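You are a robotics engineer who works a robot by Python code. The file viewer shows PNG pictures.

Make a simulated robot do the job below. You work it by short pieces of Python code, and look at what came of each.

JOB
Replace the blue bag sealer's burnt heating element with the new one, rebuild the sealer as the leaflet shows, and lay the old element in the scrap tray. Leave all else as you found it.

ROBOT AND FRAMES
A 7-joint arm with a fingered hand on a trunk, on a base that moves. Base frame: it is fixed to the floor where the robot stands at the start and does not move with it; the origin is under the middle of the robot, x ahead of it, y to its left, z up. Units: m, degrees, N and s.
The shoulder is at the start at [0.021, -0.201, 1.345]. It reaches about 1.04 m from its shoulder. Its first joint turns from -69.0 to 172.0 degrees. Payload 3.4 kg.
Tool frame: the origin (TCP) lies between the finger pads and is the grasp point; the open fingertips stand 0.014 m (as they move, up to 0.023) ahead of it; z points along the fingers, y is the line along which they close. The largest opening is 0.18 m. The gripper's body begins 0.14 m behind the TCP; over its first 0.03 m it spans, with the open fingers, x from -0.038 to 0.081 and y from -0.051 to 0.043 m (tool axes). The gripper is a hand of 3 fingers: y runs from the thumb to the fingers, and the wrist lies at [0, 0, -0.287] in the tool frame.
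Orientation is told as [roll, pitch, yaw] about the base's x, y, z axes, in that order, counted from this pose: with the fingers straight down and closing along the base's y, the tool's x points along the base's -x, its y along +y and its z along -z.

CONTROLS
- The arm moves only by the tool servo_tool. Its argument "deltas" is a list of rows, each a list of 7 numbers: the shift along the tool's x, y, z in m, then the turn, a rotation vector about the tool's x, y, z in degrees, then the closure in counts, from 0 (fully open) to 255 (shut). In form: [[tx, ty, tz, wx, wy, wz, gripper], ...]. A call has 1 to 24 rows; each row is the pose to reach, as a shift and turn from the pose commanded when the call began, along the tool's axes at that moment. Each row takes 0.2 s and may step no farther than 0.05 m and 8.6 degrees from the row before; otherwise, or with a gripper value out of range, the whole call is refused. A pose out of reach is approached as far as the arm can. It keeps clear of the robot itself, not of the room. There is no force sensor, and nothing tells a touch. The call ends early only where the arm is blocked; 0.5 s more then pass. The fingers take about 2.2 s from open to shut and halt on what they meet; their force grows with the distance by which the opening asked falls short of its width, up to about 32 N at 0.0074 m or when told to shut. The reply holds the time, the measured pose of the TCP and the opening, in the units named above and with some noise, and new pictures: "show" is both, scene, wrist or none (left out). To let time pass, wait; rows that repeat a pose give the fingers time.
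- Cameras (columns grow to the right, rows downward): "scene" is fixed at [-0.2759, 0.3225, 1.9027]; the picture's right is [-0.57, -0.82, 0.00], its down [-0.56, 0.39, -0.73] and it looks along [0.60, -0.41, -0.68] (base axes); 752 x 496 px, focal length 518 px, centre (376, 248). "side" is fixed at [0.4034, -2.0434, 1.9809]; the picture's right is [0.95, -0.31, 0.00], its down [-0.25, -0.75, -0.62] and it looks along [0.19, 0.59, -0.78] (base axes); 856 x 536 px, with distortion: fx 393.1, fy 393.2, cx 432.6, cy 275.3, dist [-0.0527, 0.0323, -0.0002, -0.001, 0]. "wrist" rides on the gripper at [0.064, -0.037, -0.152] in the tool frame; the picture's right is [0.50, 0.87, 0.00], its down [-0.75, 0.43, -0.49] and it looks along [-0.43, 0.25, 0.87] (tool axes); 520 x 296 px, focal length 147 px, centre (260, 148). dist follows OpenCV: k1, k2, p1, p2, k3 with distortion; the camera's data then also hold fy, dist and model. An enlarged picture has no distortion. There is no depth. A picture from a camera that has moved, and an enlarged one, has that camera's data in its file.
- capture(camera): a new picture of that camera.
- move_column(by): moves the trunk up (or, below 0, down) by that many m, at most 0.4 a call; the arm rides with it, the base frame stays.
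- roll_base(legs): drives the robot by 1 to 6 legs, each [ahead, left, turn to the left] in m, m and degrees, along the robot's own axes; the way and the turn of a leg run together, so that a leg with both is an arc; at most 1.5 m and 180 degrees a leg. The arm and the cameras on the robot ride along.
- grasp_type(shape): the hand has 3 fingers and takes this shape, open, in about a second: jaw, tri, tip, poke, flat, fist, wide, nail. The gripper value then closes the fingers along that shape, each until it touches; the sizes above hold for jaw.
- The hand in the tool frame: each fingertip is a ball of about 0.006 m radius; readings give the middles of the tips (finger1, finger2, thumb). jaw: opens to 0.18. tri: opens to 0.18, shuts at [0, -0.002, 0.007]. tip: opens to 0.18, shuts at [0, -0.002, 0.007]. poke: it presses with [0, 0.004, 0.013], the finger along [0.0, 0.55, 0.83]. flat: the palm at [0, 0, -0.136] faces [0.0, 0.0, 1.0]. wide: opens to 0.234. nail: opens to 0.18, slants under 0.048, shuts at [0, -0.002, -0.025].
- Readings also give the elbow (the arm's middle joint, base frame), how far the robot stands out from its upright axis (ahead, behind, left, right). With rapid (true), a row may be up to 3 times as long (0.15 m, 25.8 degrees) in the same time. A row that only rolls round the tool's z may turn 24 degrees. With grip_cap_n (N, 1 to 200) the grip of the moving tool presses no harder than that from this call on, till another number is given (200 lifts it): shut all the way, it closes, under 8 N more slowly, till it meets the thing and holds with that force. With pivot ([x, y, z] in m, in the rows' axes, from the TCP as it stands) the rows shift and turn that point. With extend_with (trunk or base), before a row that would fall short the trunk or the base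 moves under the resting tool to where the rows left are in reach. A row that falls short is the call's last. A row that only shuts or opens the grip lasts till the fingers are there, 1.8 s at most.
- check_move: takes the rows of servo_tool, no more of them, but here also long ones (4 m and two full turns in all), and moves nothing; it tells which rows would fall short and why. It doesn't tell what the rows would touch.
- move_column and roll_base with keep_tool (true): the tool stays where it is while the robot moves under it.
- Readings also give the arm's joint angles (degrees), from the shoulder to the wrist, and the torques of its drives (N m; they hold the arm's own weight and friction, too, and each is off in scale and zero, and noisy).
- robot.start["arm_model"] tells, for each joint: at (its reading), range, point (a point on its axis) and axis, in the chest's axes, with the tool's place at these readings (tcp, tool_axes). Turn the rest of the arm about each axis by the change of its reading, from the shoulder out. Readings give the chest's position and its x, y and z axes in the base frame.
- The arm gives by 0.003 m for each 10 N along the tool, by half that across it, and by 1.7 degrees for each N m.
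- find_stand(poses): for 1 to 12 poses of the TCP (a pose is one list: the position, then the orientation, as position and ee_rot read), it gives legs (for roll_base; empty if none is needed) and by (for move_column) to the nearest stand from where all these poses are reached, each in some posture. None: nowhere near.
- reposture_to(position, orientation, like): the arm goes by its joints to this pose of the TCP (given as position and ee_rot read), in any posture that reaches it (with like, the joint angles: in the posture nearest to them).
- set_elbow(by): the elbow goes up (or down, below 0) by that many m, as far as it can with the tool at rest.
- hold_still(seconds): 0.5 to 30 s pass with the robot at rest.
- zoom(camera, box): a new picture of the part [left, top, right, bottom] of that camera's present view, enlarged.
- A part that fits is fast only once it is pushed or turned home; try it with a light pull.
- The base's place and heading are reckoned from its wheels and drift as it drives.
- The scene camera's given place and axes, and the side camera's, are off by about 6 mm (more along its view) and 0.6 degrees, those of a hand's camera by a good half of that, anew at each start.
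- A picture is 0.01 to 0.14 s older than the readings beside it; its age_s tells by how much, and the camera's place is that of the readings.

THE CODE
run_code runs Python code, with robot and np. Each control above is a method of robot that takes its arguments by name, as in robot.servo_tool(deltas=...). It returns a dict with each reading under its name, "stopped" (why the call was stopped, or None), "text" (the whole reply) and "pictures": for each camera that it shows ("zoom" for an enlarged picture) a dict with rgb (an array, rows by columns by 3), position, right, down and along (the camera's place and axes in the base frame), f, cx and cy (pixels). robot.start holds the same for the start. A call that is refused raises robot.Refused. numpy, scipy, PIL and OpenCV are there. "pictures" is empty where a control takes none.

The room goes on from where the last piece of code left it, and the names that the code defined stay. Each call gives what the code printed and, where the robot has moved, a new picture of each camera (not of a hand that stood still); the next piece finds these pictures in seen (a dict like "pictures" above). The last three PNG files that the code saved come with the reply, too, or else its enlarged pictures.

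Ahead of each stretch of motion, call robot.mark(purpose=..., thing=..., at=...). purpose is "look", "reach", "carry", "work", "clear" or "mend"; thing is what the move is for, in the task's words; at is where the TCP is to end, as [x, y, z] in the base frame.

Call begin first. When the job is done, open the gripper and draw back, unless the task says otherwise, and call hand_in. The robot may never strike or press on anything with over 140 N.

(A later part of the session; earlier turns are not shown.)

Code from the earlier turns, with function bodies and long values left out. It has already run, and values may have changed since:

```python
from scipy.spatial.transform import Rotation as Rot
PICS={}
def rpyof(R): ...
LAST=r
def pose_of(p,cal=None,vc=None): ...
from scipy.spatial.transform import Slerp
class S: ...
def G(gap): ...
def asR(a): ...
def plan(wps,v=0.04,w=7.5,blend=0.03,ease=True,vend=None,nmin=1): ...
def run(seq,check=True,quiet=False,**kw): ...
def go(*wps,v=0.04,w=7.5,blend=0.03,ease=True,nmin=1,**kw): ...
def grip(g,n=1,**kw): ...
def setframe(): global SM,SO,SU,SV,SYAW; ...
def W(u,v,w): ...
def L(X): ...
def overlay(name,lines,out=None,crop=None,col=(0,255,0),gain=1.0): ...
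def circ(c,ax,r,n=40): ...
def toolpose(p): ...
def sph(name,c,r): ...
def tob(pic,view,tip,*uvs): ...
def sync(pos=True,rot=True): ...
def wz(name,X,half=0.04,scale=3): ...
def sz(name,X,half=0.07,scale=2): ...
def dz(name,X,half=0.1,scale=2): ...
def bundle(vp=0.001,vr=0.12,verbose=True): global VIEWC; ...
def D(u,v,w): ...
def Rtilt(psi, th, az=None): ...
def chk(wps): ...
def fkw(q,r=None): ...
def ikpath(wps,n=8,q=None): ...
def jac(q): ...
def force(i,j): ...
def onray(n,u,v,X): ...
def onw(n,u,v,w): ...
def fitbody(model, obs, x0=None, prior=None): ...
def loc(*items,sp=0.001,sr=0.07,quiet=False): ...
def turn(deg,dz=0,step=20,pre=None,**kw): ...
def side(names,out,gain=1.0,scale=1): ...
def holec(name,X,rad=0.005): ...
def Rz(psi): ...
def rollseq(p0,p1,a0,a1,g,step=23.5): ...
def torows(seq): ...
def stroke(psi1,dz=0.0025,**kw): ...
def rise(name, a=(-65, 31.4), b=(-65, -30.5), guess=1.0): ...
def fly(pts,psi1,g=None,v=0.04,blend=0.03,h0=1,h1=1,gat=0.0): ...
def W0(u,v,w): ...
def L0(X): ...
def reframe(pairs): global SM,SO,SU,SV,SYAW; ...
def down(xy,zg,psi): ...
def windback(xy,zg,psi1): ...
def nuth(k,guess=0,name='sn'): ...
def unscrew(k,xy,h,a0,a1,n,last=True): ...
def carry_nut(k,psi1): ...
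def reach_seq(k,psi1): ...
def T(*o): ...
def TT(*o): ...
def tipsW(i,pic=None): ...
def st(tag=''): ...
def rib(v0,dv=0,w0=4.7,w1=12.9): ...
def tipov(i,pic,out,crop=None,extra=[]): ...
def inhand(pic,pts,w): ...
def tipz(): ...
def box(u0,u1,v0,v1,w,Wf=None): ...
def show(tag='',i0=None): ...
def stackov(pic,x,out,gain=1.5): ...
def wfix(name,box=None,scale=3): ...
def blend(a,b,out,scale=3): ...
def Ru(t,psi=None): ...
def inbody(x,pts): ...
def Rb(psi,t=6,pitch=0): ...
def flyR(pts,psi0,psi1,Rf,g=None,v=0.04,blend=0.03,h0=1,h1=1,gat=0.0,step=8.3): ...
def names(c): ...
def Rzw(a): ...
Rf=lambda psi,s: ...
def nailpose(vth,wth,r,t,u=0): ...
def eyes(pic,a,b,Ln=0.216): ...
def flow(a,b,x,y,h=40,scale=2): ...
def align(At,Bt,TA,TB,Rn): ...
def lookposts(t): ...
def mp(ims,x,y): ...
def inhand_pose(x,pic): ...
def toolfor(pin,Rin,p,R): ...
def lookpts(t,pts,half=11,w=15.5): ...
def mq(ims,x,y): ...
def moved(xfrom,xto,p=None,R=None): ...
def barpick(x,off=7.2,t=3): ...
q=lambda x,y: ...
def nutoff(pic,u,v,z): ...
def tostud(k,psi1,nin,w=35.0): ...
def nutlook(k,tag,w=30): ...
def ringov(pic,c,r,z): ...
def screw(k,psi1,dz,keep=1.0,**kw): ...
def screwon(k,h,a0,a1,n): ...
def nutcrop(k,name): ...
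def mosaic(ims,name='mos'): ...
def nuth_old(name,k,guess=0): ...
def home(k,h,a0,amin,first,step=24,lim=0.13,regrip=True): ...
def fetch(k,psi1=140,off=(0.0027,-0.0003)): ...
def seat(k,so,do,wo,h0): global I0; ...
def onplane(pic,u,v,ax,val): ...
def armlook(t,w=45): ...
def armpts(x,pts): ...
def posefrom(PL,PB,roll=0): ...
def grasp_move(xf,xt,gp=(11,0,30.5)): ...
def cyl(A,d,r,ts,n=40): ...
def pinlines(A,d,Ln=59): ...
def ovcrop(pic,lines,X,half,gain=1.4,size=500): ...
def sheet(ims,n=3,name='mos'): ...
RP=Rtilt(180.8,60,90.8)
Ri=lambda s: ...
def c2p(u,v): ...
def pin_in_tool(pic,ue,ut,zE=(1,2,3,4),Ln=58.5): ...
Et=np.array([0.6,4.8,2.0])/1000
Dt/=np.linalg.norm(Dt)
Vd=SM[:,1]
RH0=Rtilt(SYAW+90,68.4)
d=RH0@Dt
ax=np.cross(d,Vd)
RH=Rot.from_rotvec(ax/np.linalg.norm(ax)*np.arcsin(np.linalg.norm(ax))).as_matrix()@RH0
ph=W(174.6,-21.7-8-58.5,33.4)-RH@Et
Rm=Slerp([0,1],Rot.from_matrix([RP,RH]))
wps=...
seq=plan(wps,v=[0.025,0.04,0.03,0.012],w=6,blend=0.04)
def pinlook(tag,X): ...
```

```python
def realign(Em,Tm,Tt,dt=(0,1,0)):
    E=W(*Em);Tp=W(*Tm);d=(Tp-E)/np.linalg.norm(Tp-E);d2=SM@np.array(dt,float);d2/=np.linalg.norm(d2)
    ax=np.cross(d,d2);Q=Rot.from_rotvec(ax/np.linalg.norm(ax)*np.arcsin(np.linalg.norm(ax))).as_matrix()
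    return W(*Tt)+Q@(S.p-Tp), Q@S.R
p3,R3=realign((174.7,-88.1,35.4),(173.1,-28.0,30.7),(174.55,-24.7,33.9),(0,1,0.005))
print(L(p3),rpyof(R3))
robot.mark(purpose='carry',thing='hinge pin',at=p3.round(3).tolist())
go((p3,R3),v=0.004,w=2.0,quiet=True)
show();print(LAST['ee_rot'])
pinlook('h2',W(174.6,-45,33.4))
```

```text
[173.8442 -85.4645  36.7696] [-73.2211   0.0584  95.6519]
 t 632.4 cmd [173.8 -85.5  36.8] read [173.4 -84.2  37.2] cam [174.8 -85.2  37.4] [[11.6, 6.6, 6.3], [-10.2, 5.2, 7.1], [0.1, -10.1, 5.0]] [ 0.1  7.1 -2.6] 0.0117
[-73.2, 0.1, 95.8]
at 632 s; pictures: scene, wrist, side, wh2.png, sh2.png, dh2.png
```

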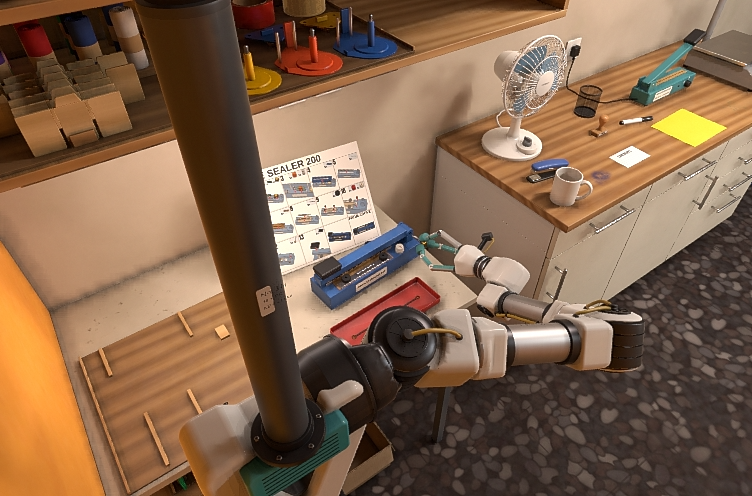

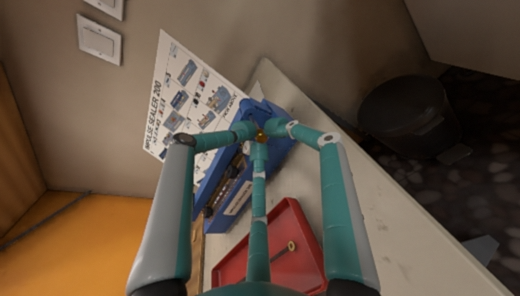

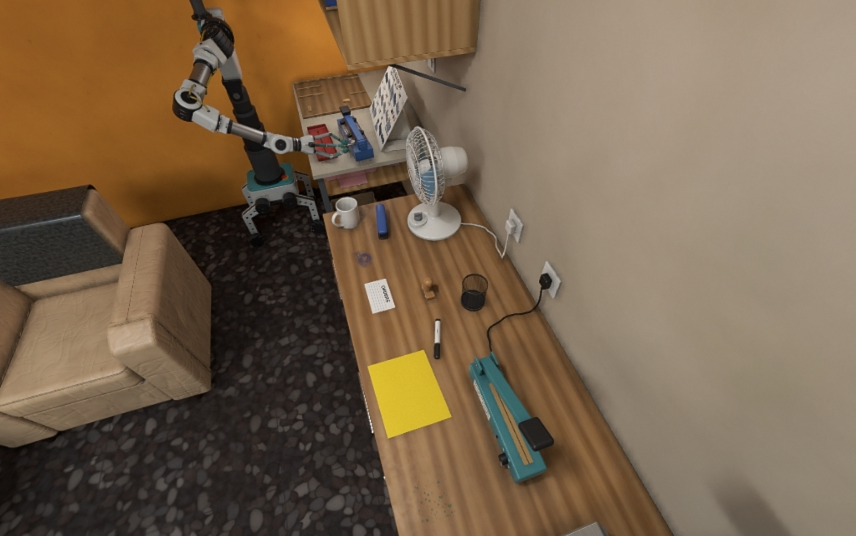

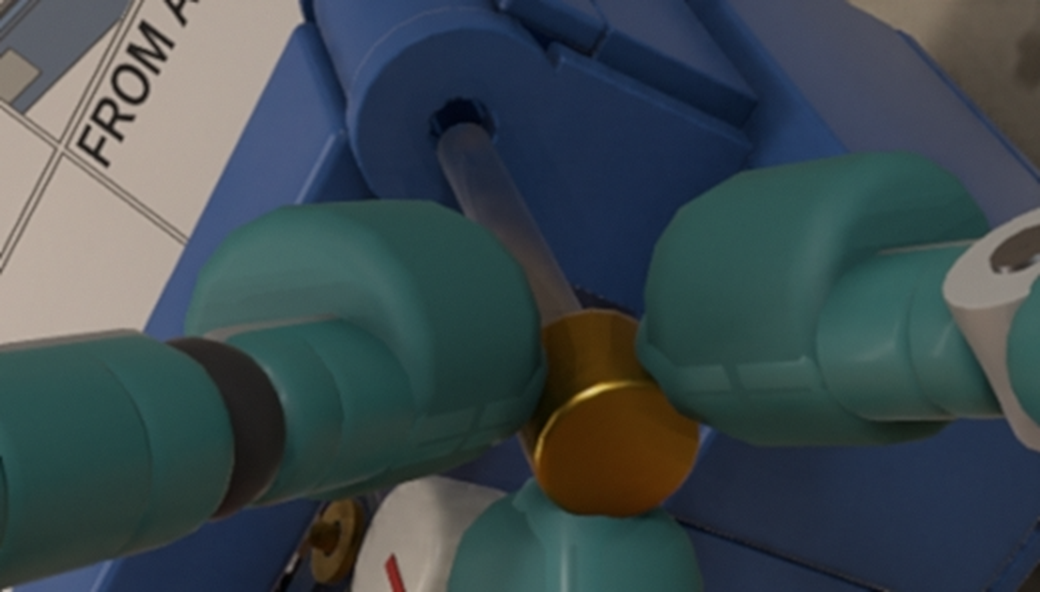

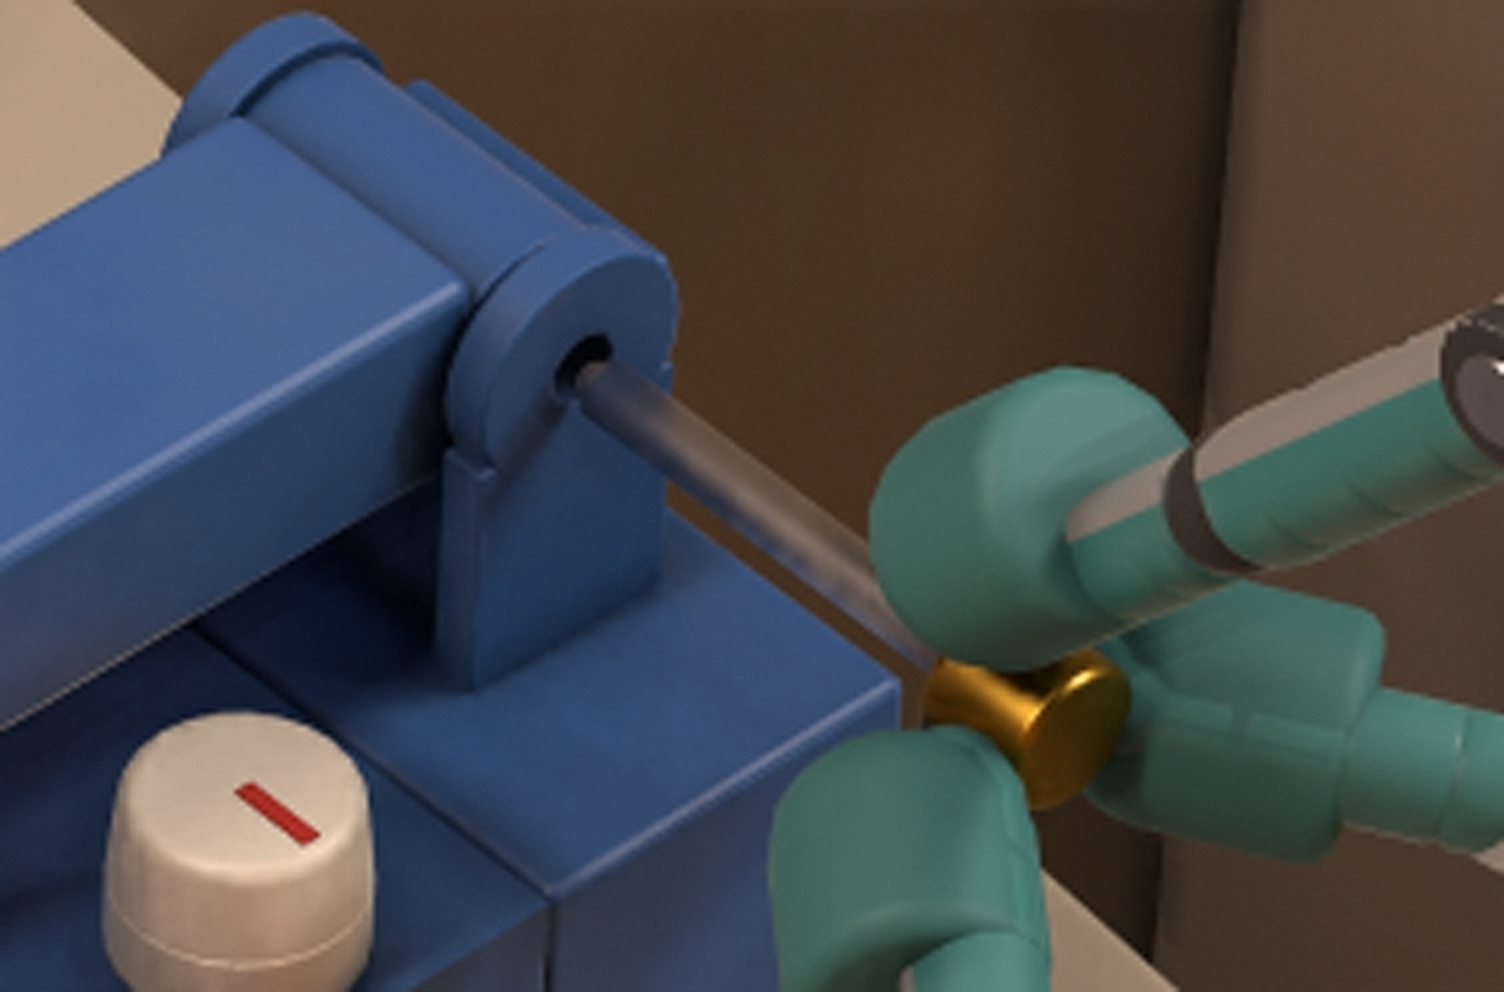

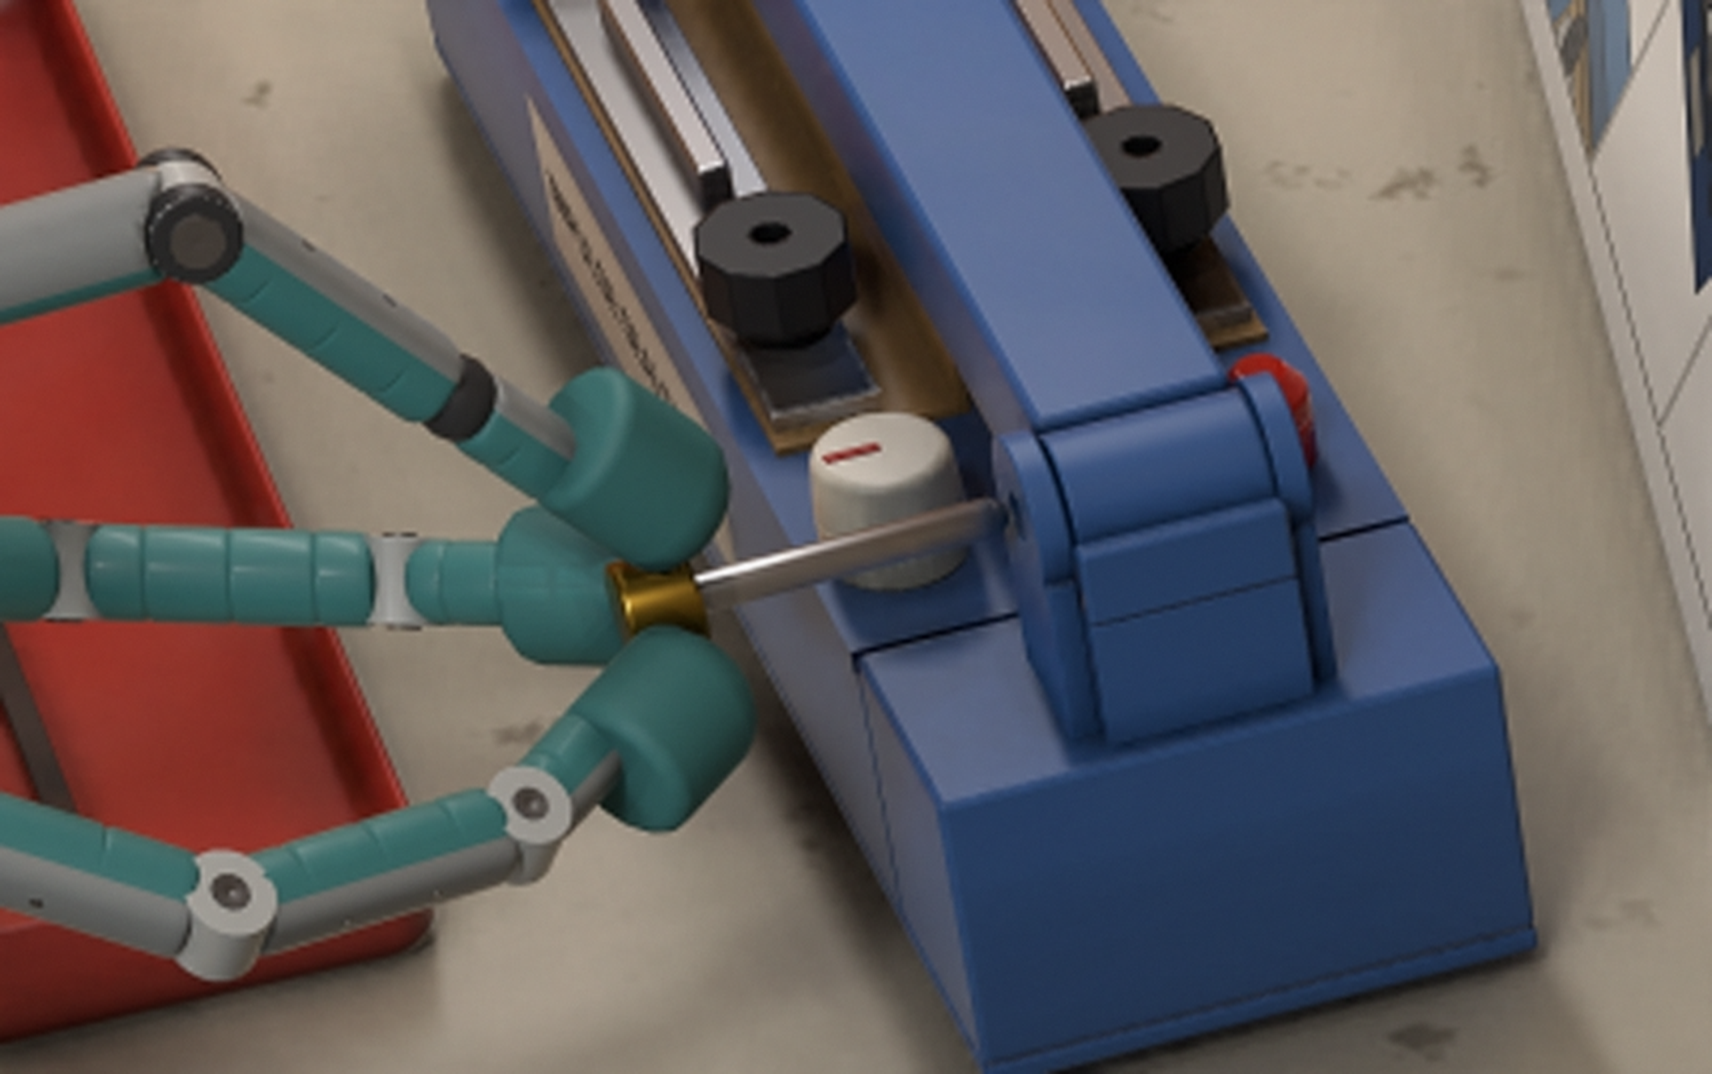

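```python
print('tip',T(('sh2',594,383),('dh2',999,514)),'end',T(('sh2',1078,736),('dh2',619,605)))
A=W(174.7,-85.2,33.7);lines=pinlines(A,Vd,60.5)+cyl(W(174.8,-21.9,33.7),Vd,3.8,(0,))
for s in (1,-1):
  pass
def sil(A,d,r,t0,t1,pic):
    o=pose_of(PICS[pic])[0];n=np.cross(d,A-o);n/=np.linalg.norm(n)
    return [np.array([A+d*t0/1000+s*n*r/1000,A+d*t1/1000+s*n*r/1000]) for s in (1,-1)]
sheet([ovcrop(n,cyl(A,Vd,7,(0.5,12))+sil(A,Vd,3,12,66,n)+cyl(W(174.8,-21.9,33.7),Vd,3.8,(0,)),W(174.7,-52,33.7),0.04,size=900) for n in ('sh2','dh2')],2,'o')
```

```text
tip (array([174. , -24.1,  33.8]), 0.0) end (array([174.5, -84.8,  34. ]), 0.4)
at 632 s; pictures: tmp.png, o.png
```

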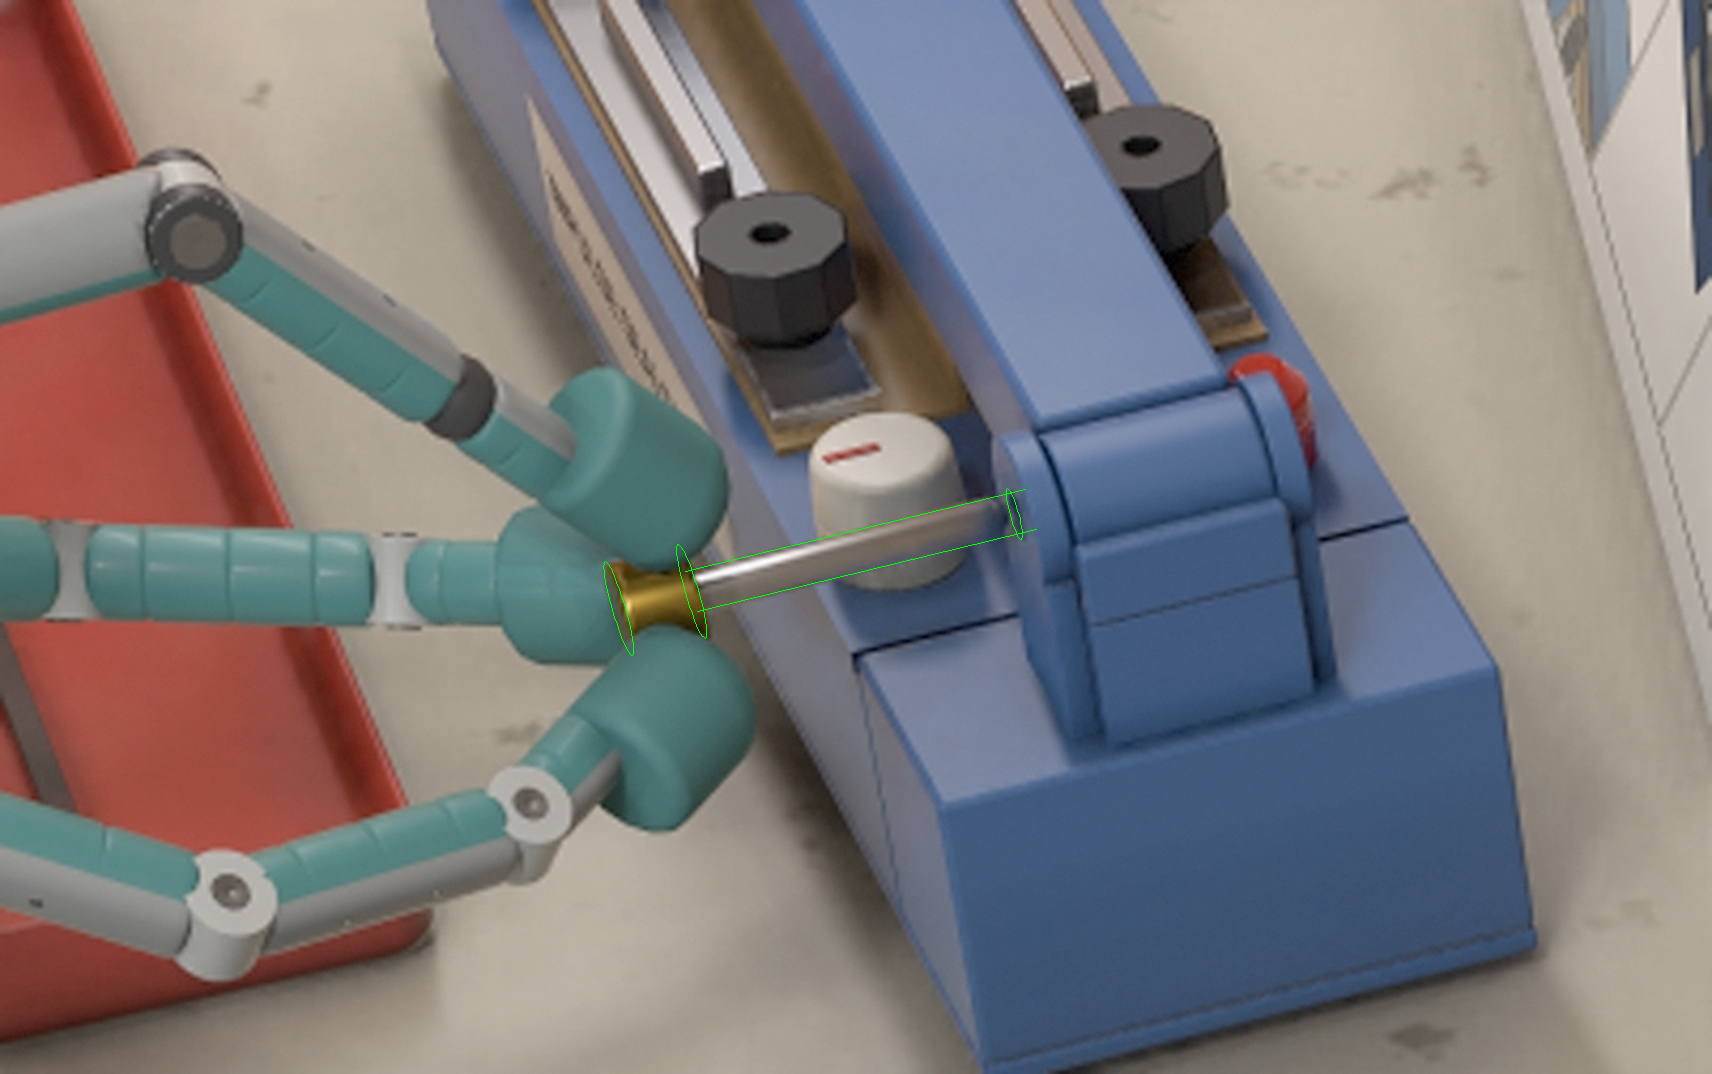

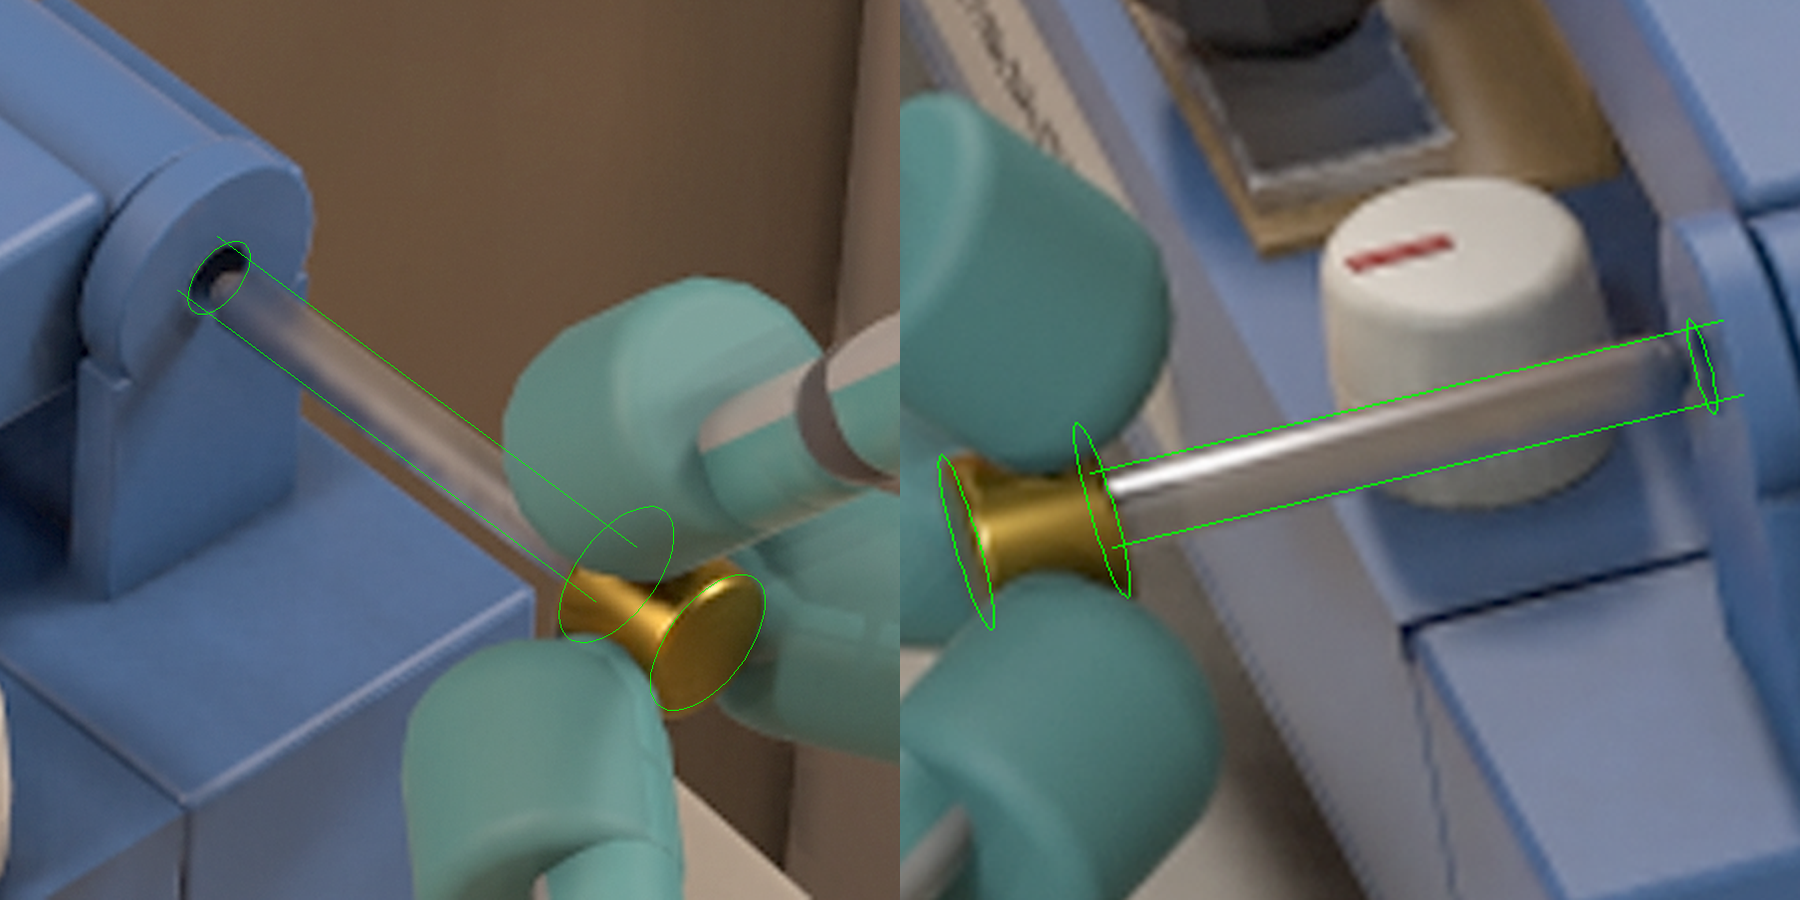

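```python
I0=len(S.log)-1
pA=S.p.copy();RA=S.R.copy()
robot.mark(purpose='work',thing='hinge pin',at=(pA+D(0.2,44,-0.2)).round(3).tolist())
go((pA+D(0.2,3,0),RA),(pA+D(0.2,16,-0.1),RA),v=0.003,quiet=True)
show()
pinlook('h3',W(174.6,-45,33.4))
```

```text
t 634.3 cmd [174.  -69.5  36.7] read [172.7 -70.6  37.5] cam [174.8 -69.7  37.7] [[11.7, 6.6, 6.5], [-8.1, 3.0, 6.5], [0.2, -8.8, 5.9]] [ 1.5  3.5 -1.1] 0.0102
at 634 s; pictures: scene, wrist, side, wh3.png, sh3.png, dh3.png
```

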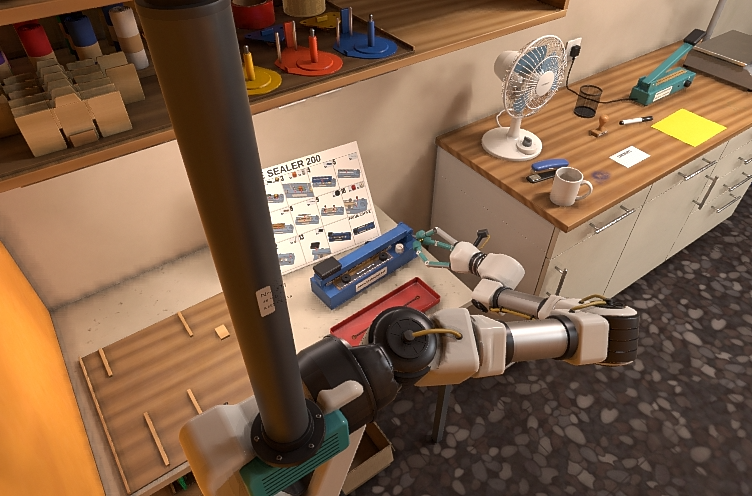

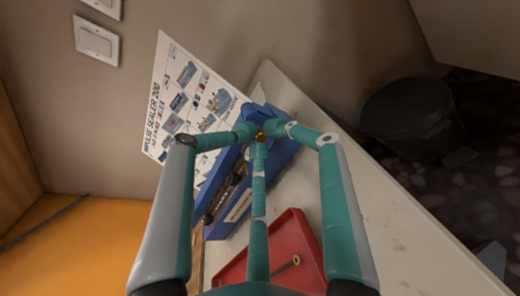

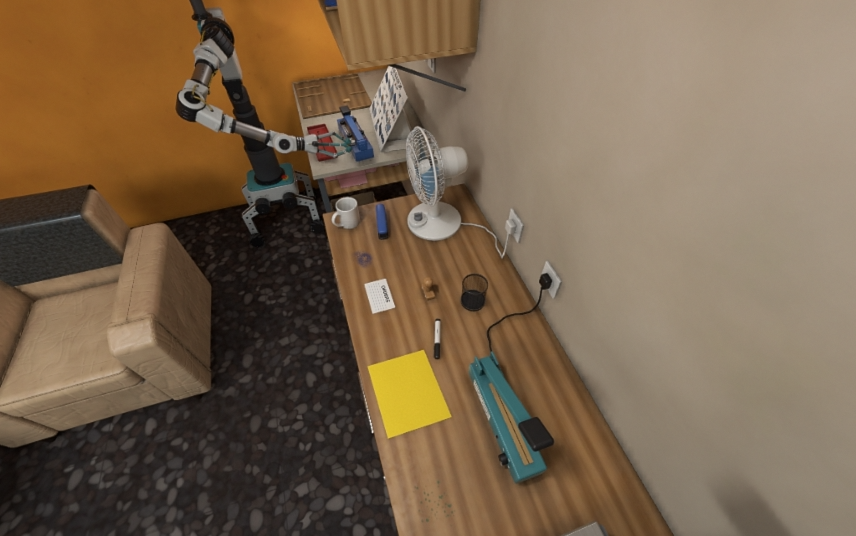

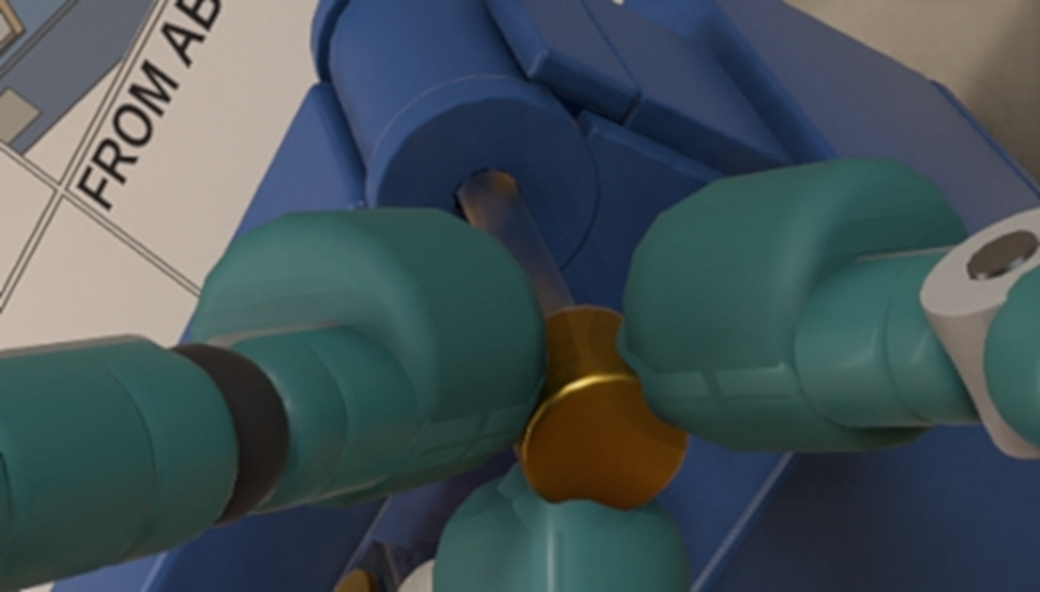

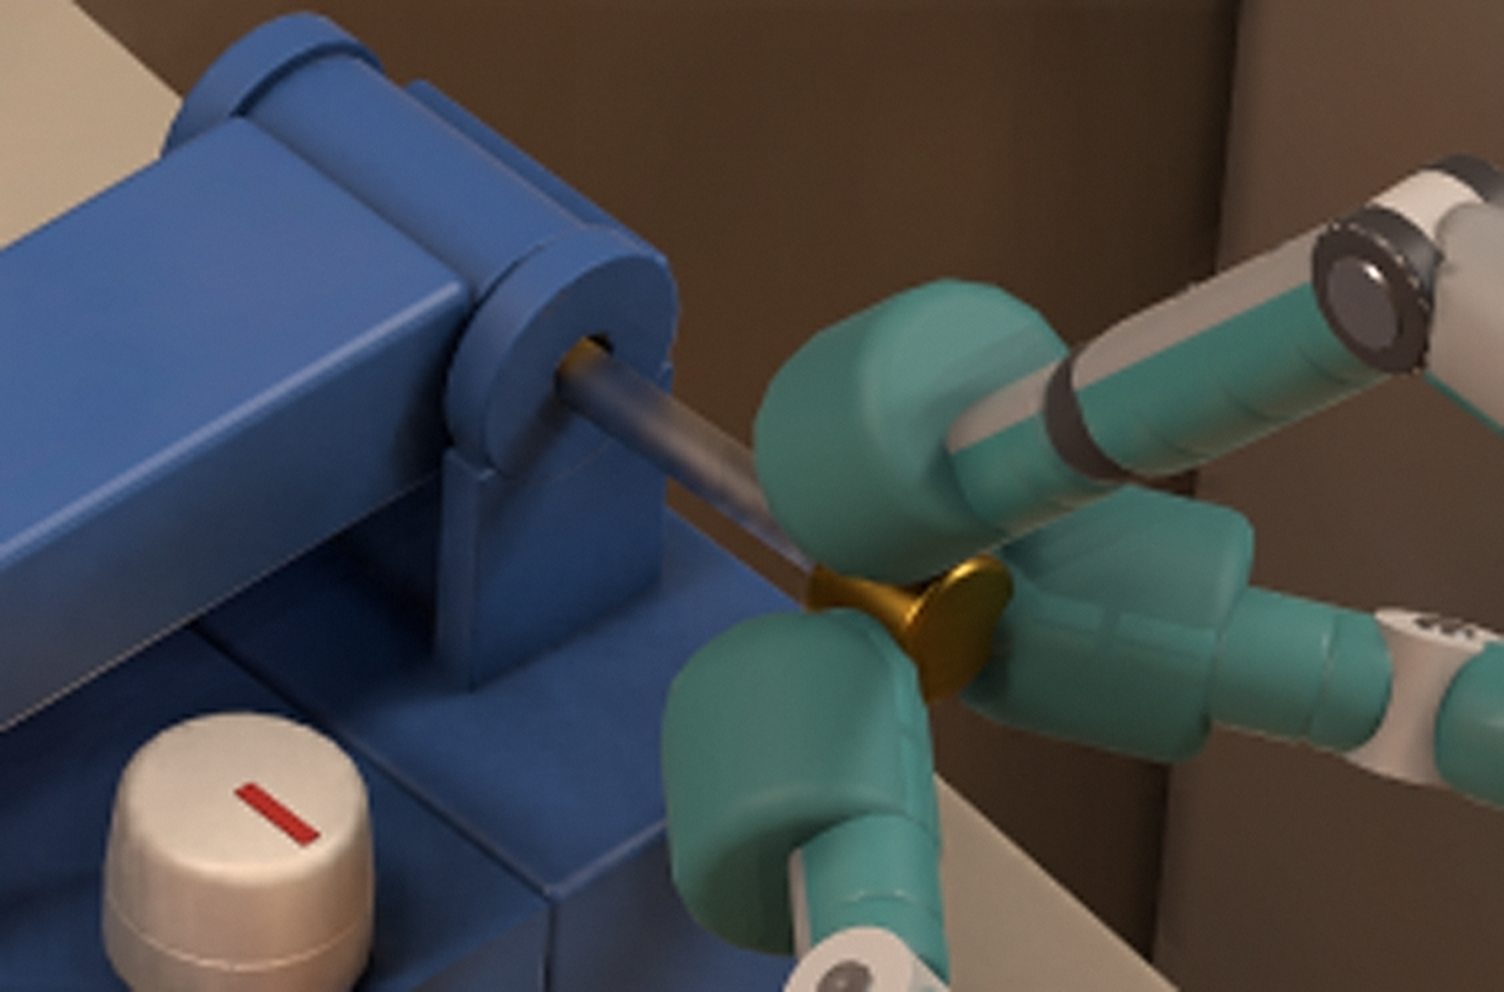

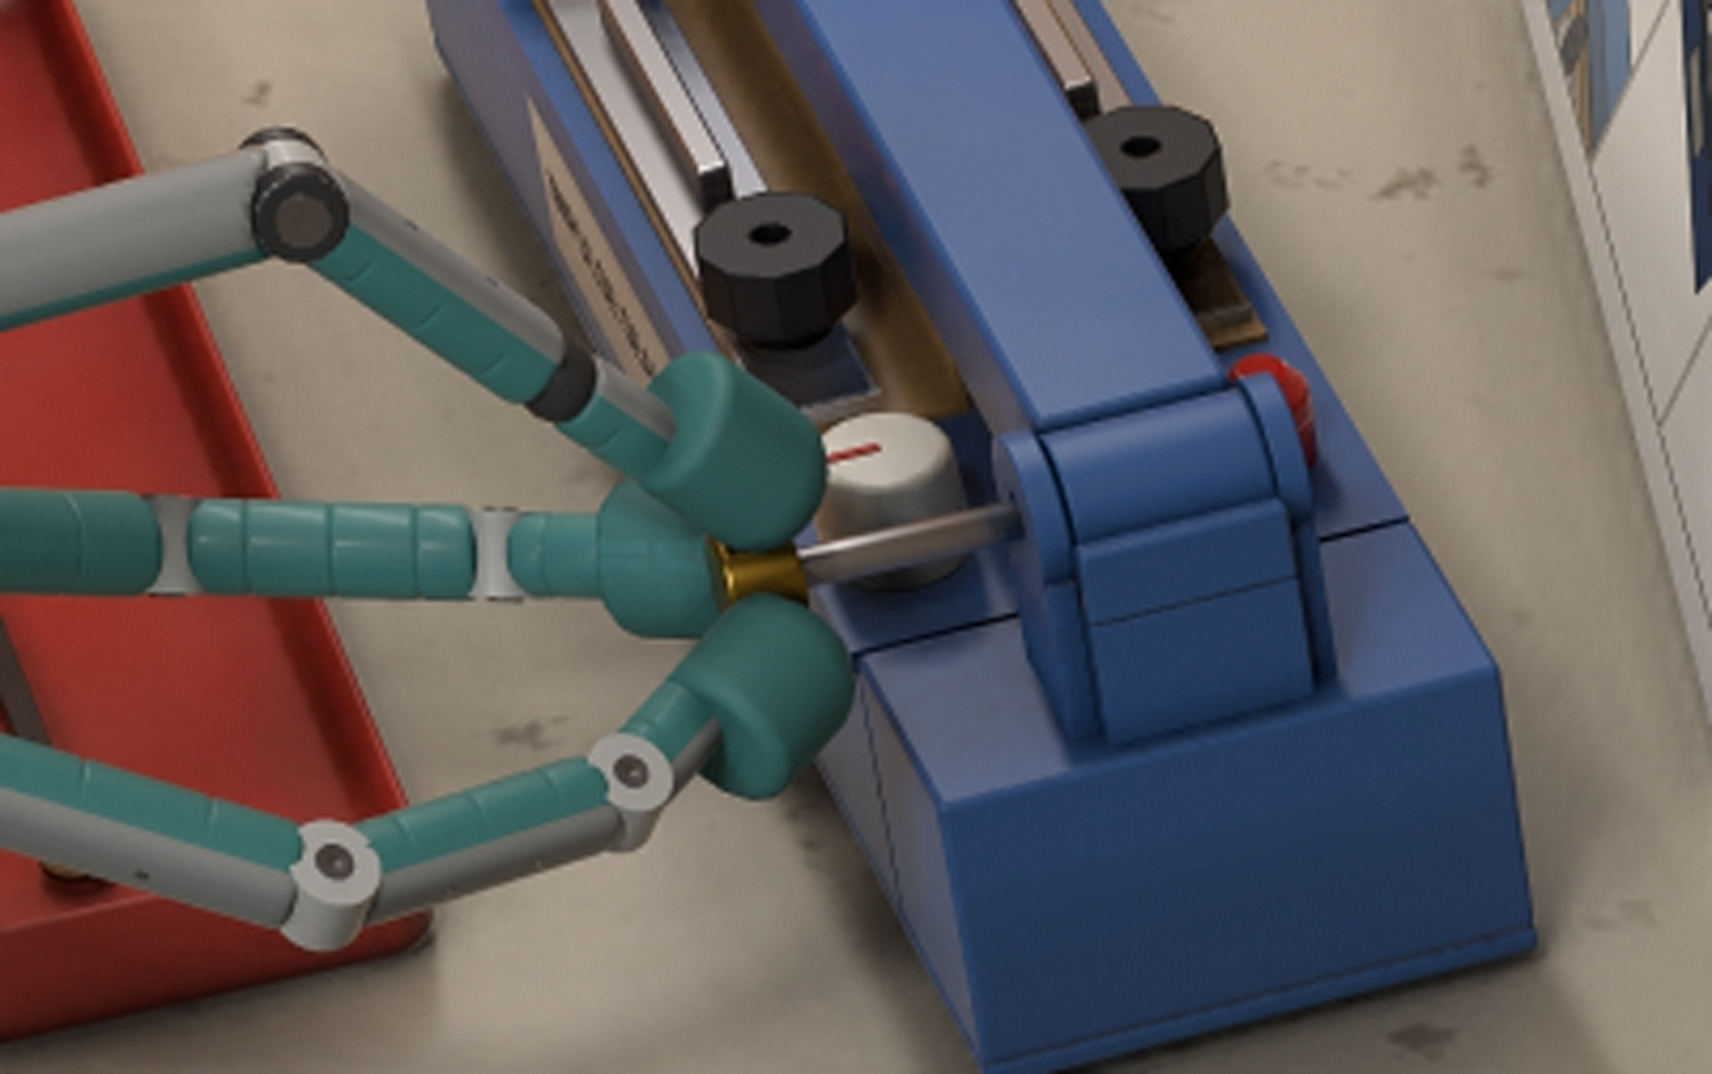

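```python
print('end',T(('sh3',958,633),('dh3',718,579)))
pin_in_tool('wh3',(606,446),(470,140))
def pincheck(tag,A,d=None):
    d=Vd if d is None else d
    sheet([ovcrop(n+tag,cyl(A,d,7,(0.5,12))+sil(A,d,3,12,45,n+tag)+cyl(W(174.8,-21.9,33.7),Vd,3.8,(0,)),A+d*0.018,0.03,size=650) for n in 'sdw'],3,'o')
pincheck('h3',W(174.7,-69.5,33.9))
```

```text
end (array([175.1, -69.2,  34.8]), 0.3)
[1.9 3.1 1. ] [  3.  -13.3  57.1] [ 0.019 -0.281  0.96 ] tilt y,x -16.3 1.1
[1.5 3.4 2. ] [  2.7 -13.2  58.1] [ 0.021 -0.283  0.959] tilt y,x -16.4 1.2
[1.1 3.6 3. ] [  2.4 -13.1  59. ] [ 0.023 -0.286  0.958] tilt y,x -16.6 1.4
[0.7 3.9 4. ] [  2.1 -13.   60. ] [ 0.025 -0.288  0.957] tilt y,x -16.8 1.5
at 634 s; pictures: tmp.png, o.png
```

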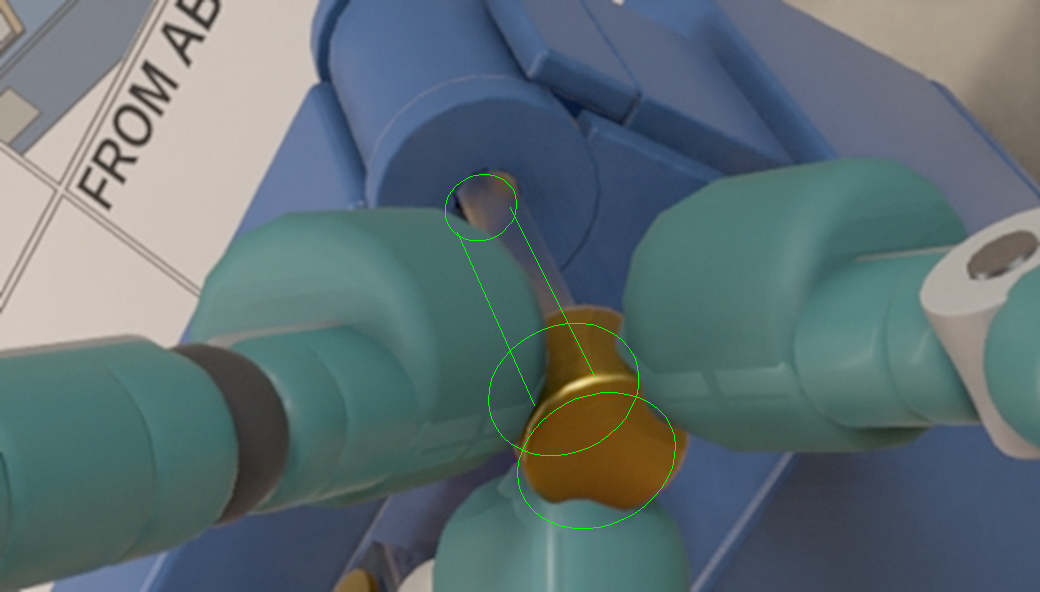

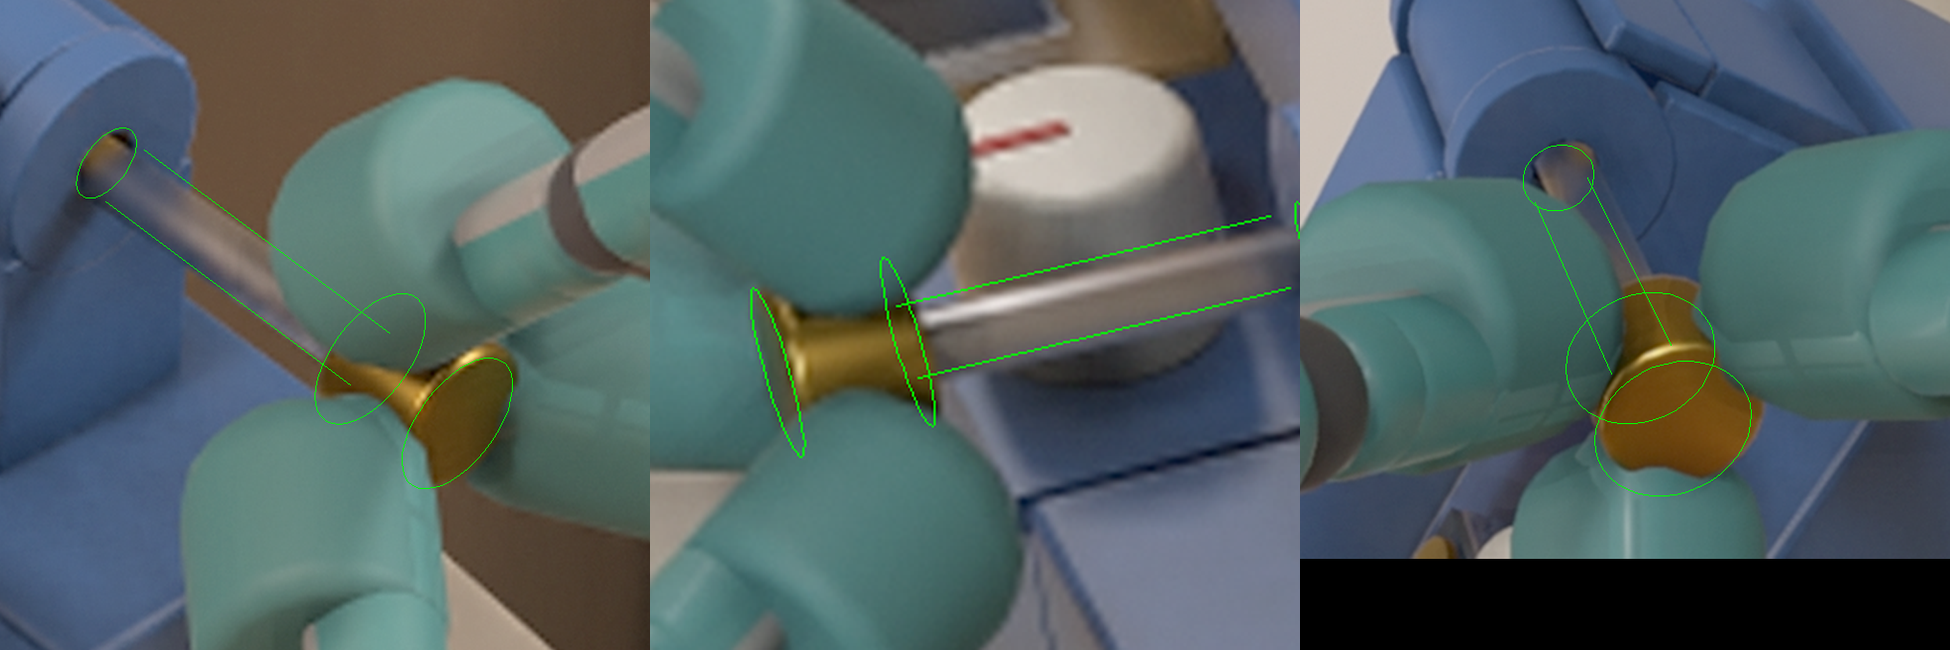

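```python
pB=S.p.copy()
go((pB+D(-0.4,8,-1.3),RA),(pB+D(-0.4,28.5,-1.4),RA),v=0.004,quiet=True)
show()
pinlook('h4',W(174.6,-30,33.4))
```

```text
t 636.6 cmd [173.6 -41.   35.3] read [171.9 -40.8  35.7] cam [173.7 -41.4  36. ] [[11.7, 6.6, 6.5], [-7.7, 5.0, 6.7], [0.2, -8.8, 5.9]] [ 2.9  5.7 -2.9] 0.01
at 637 s; pictures: scene, wrist, side, wh4.png, sh4.png, dh4.png
```

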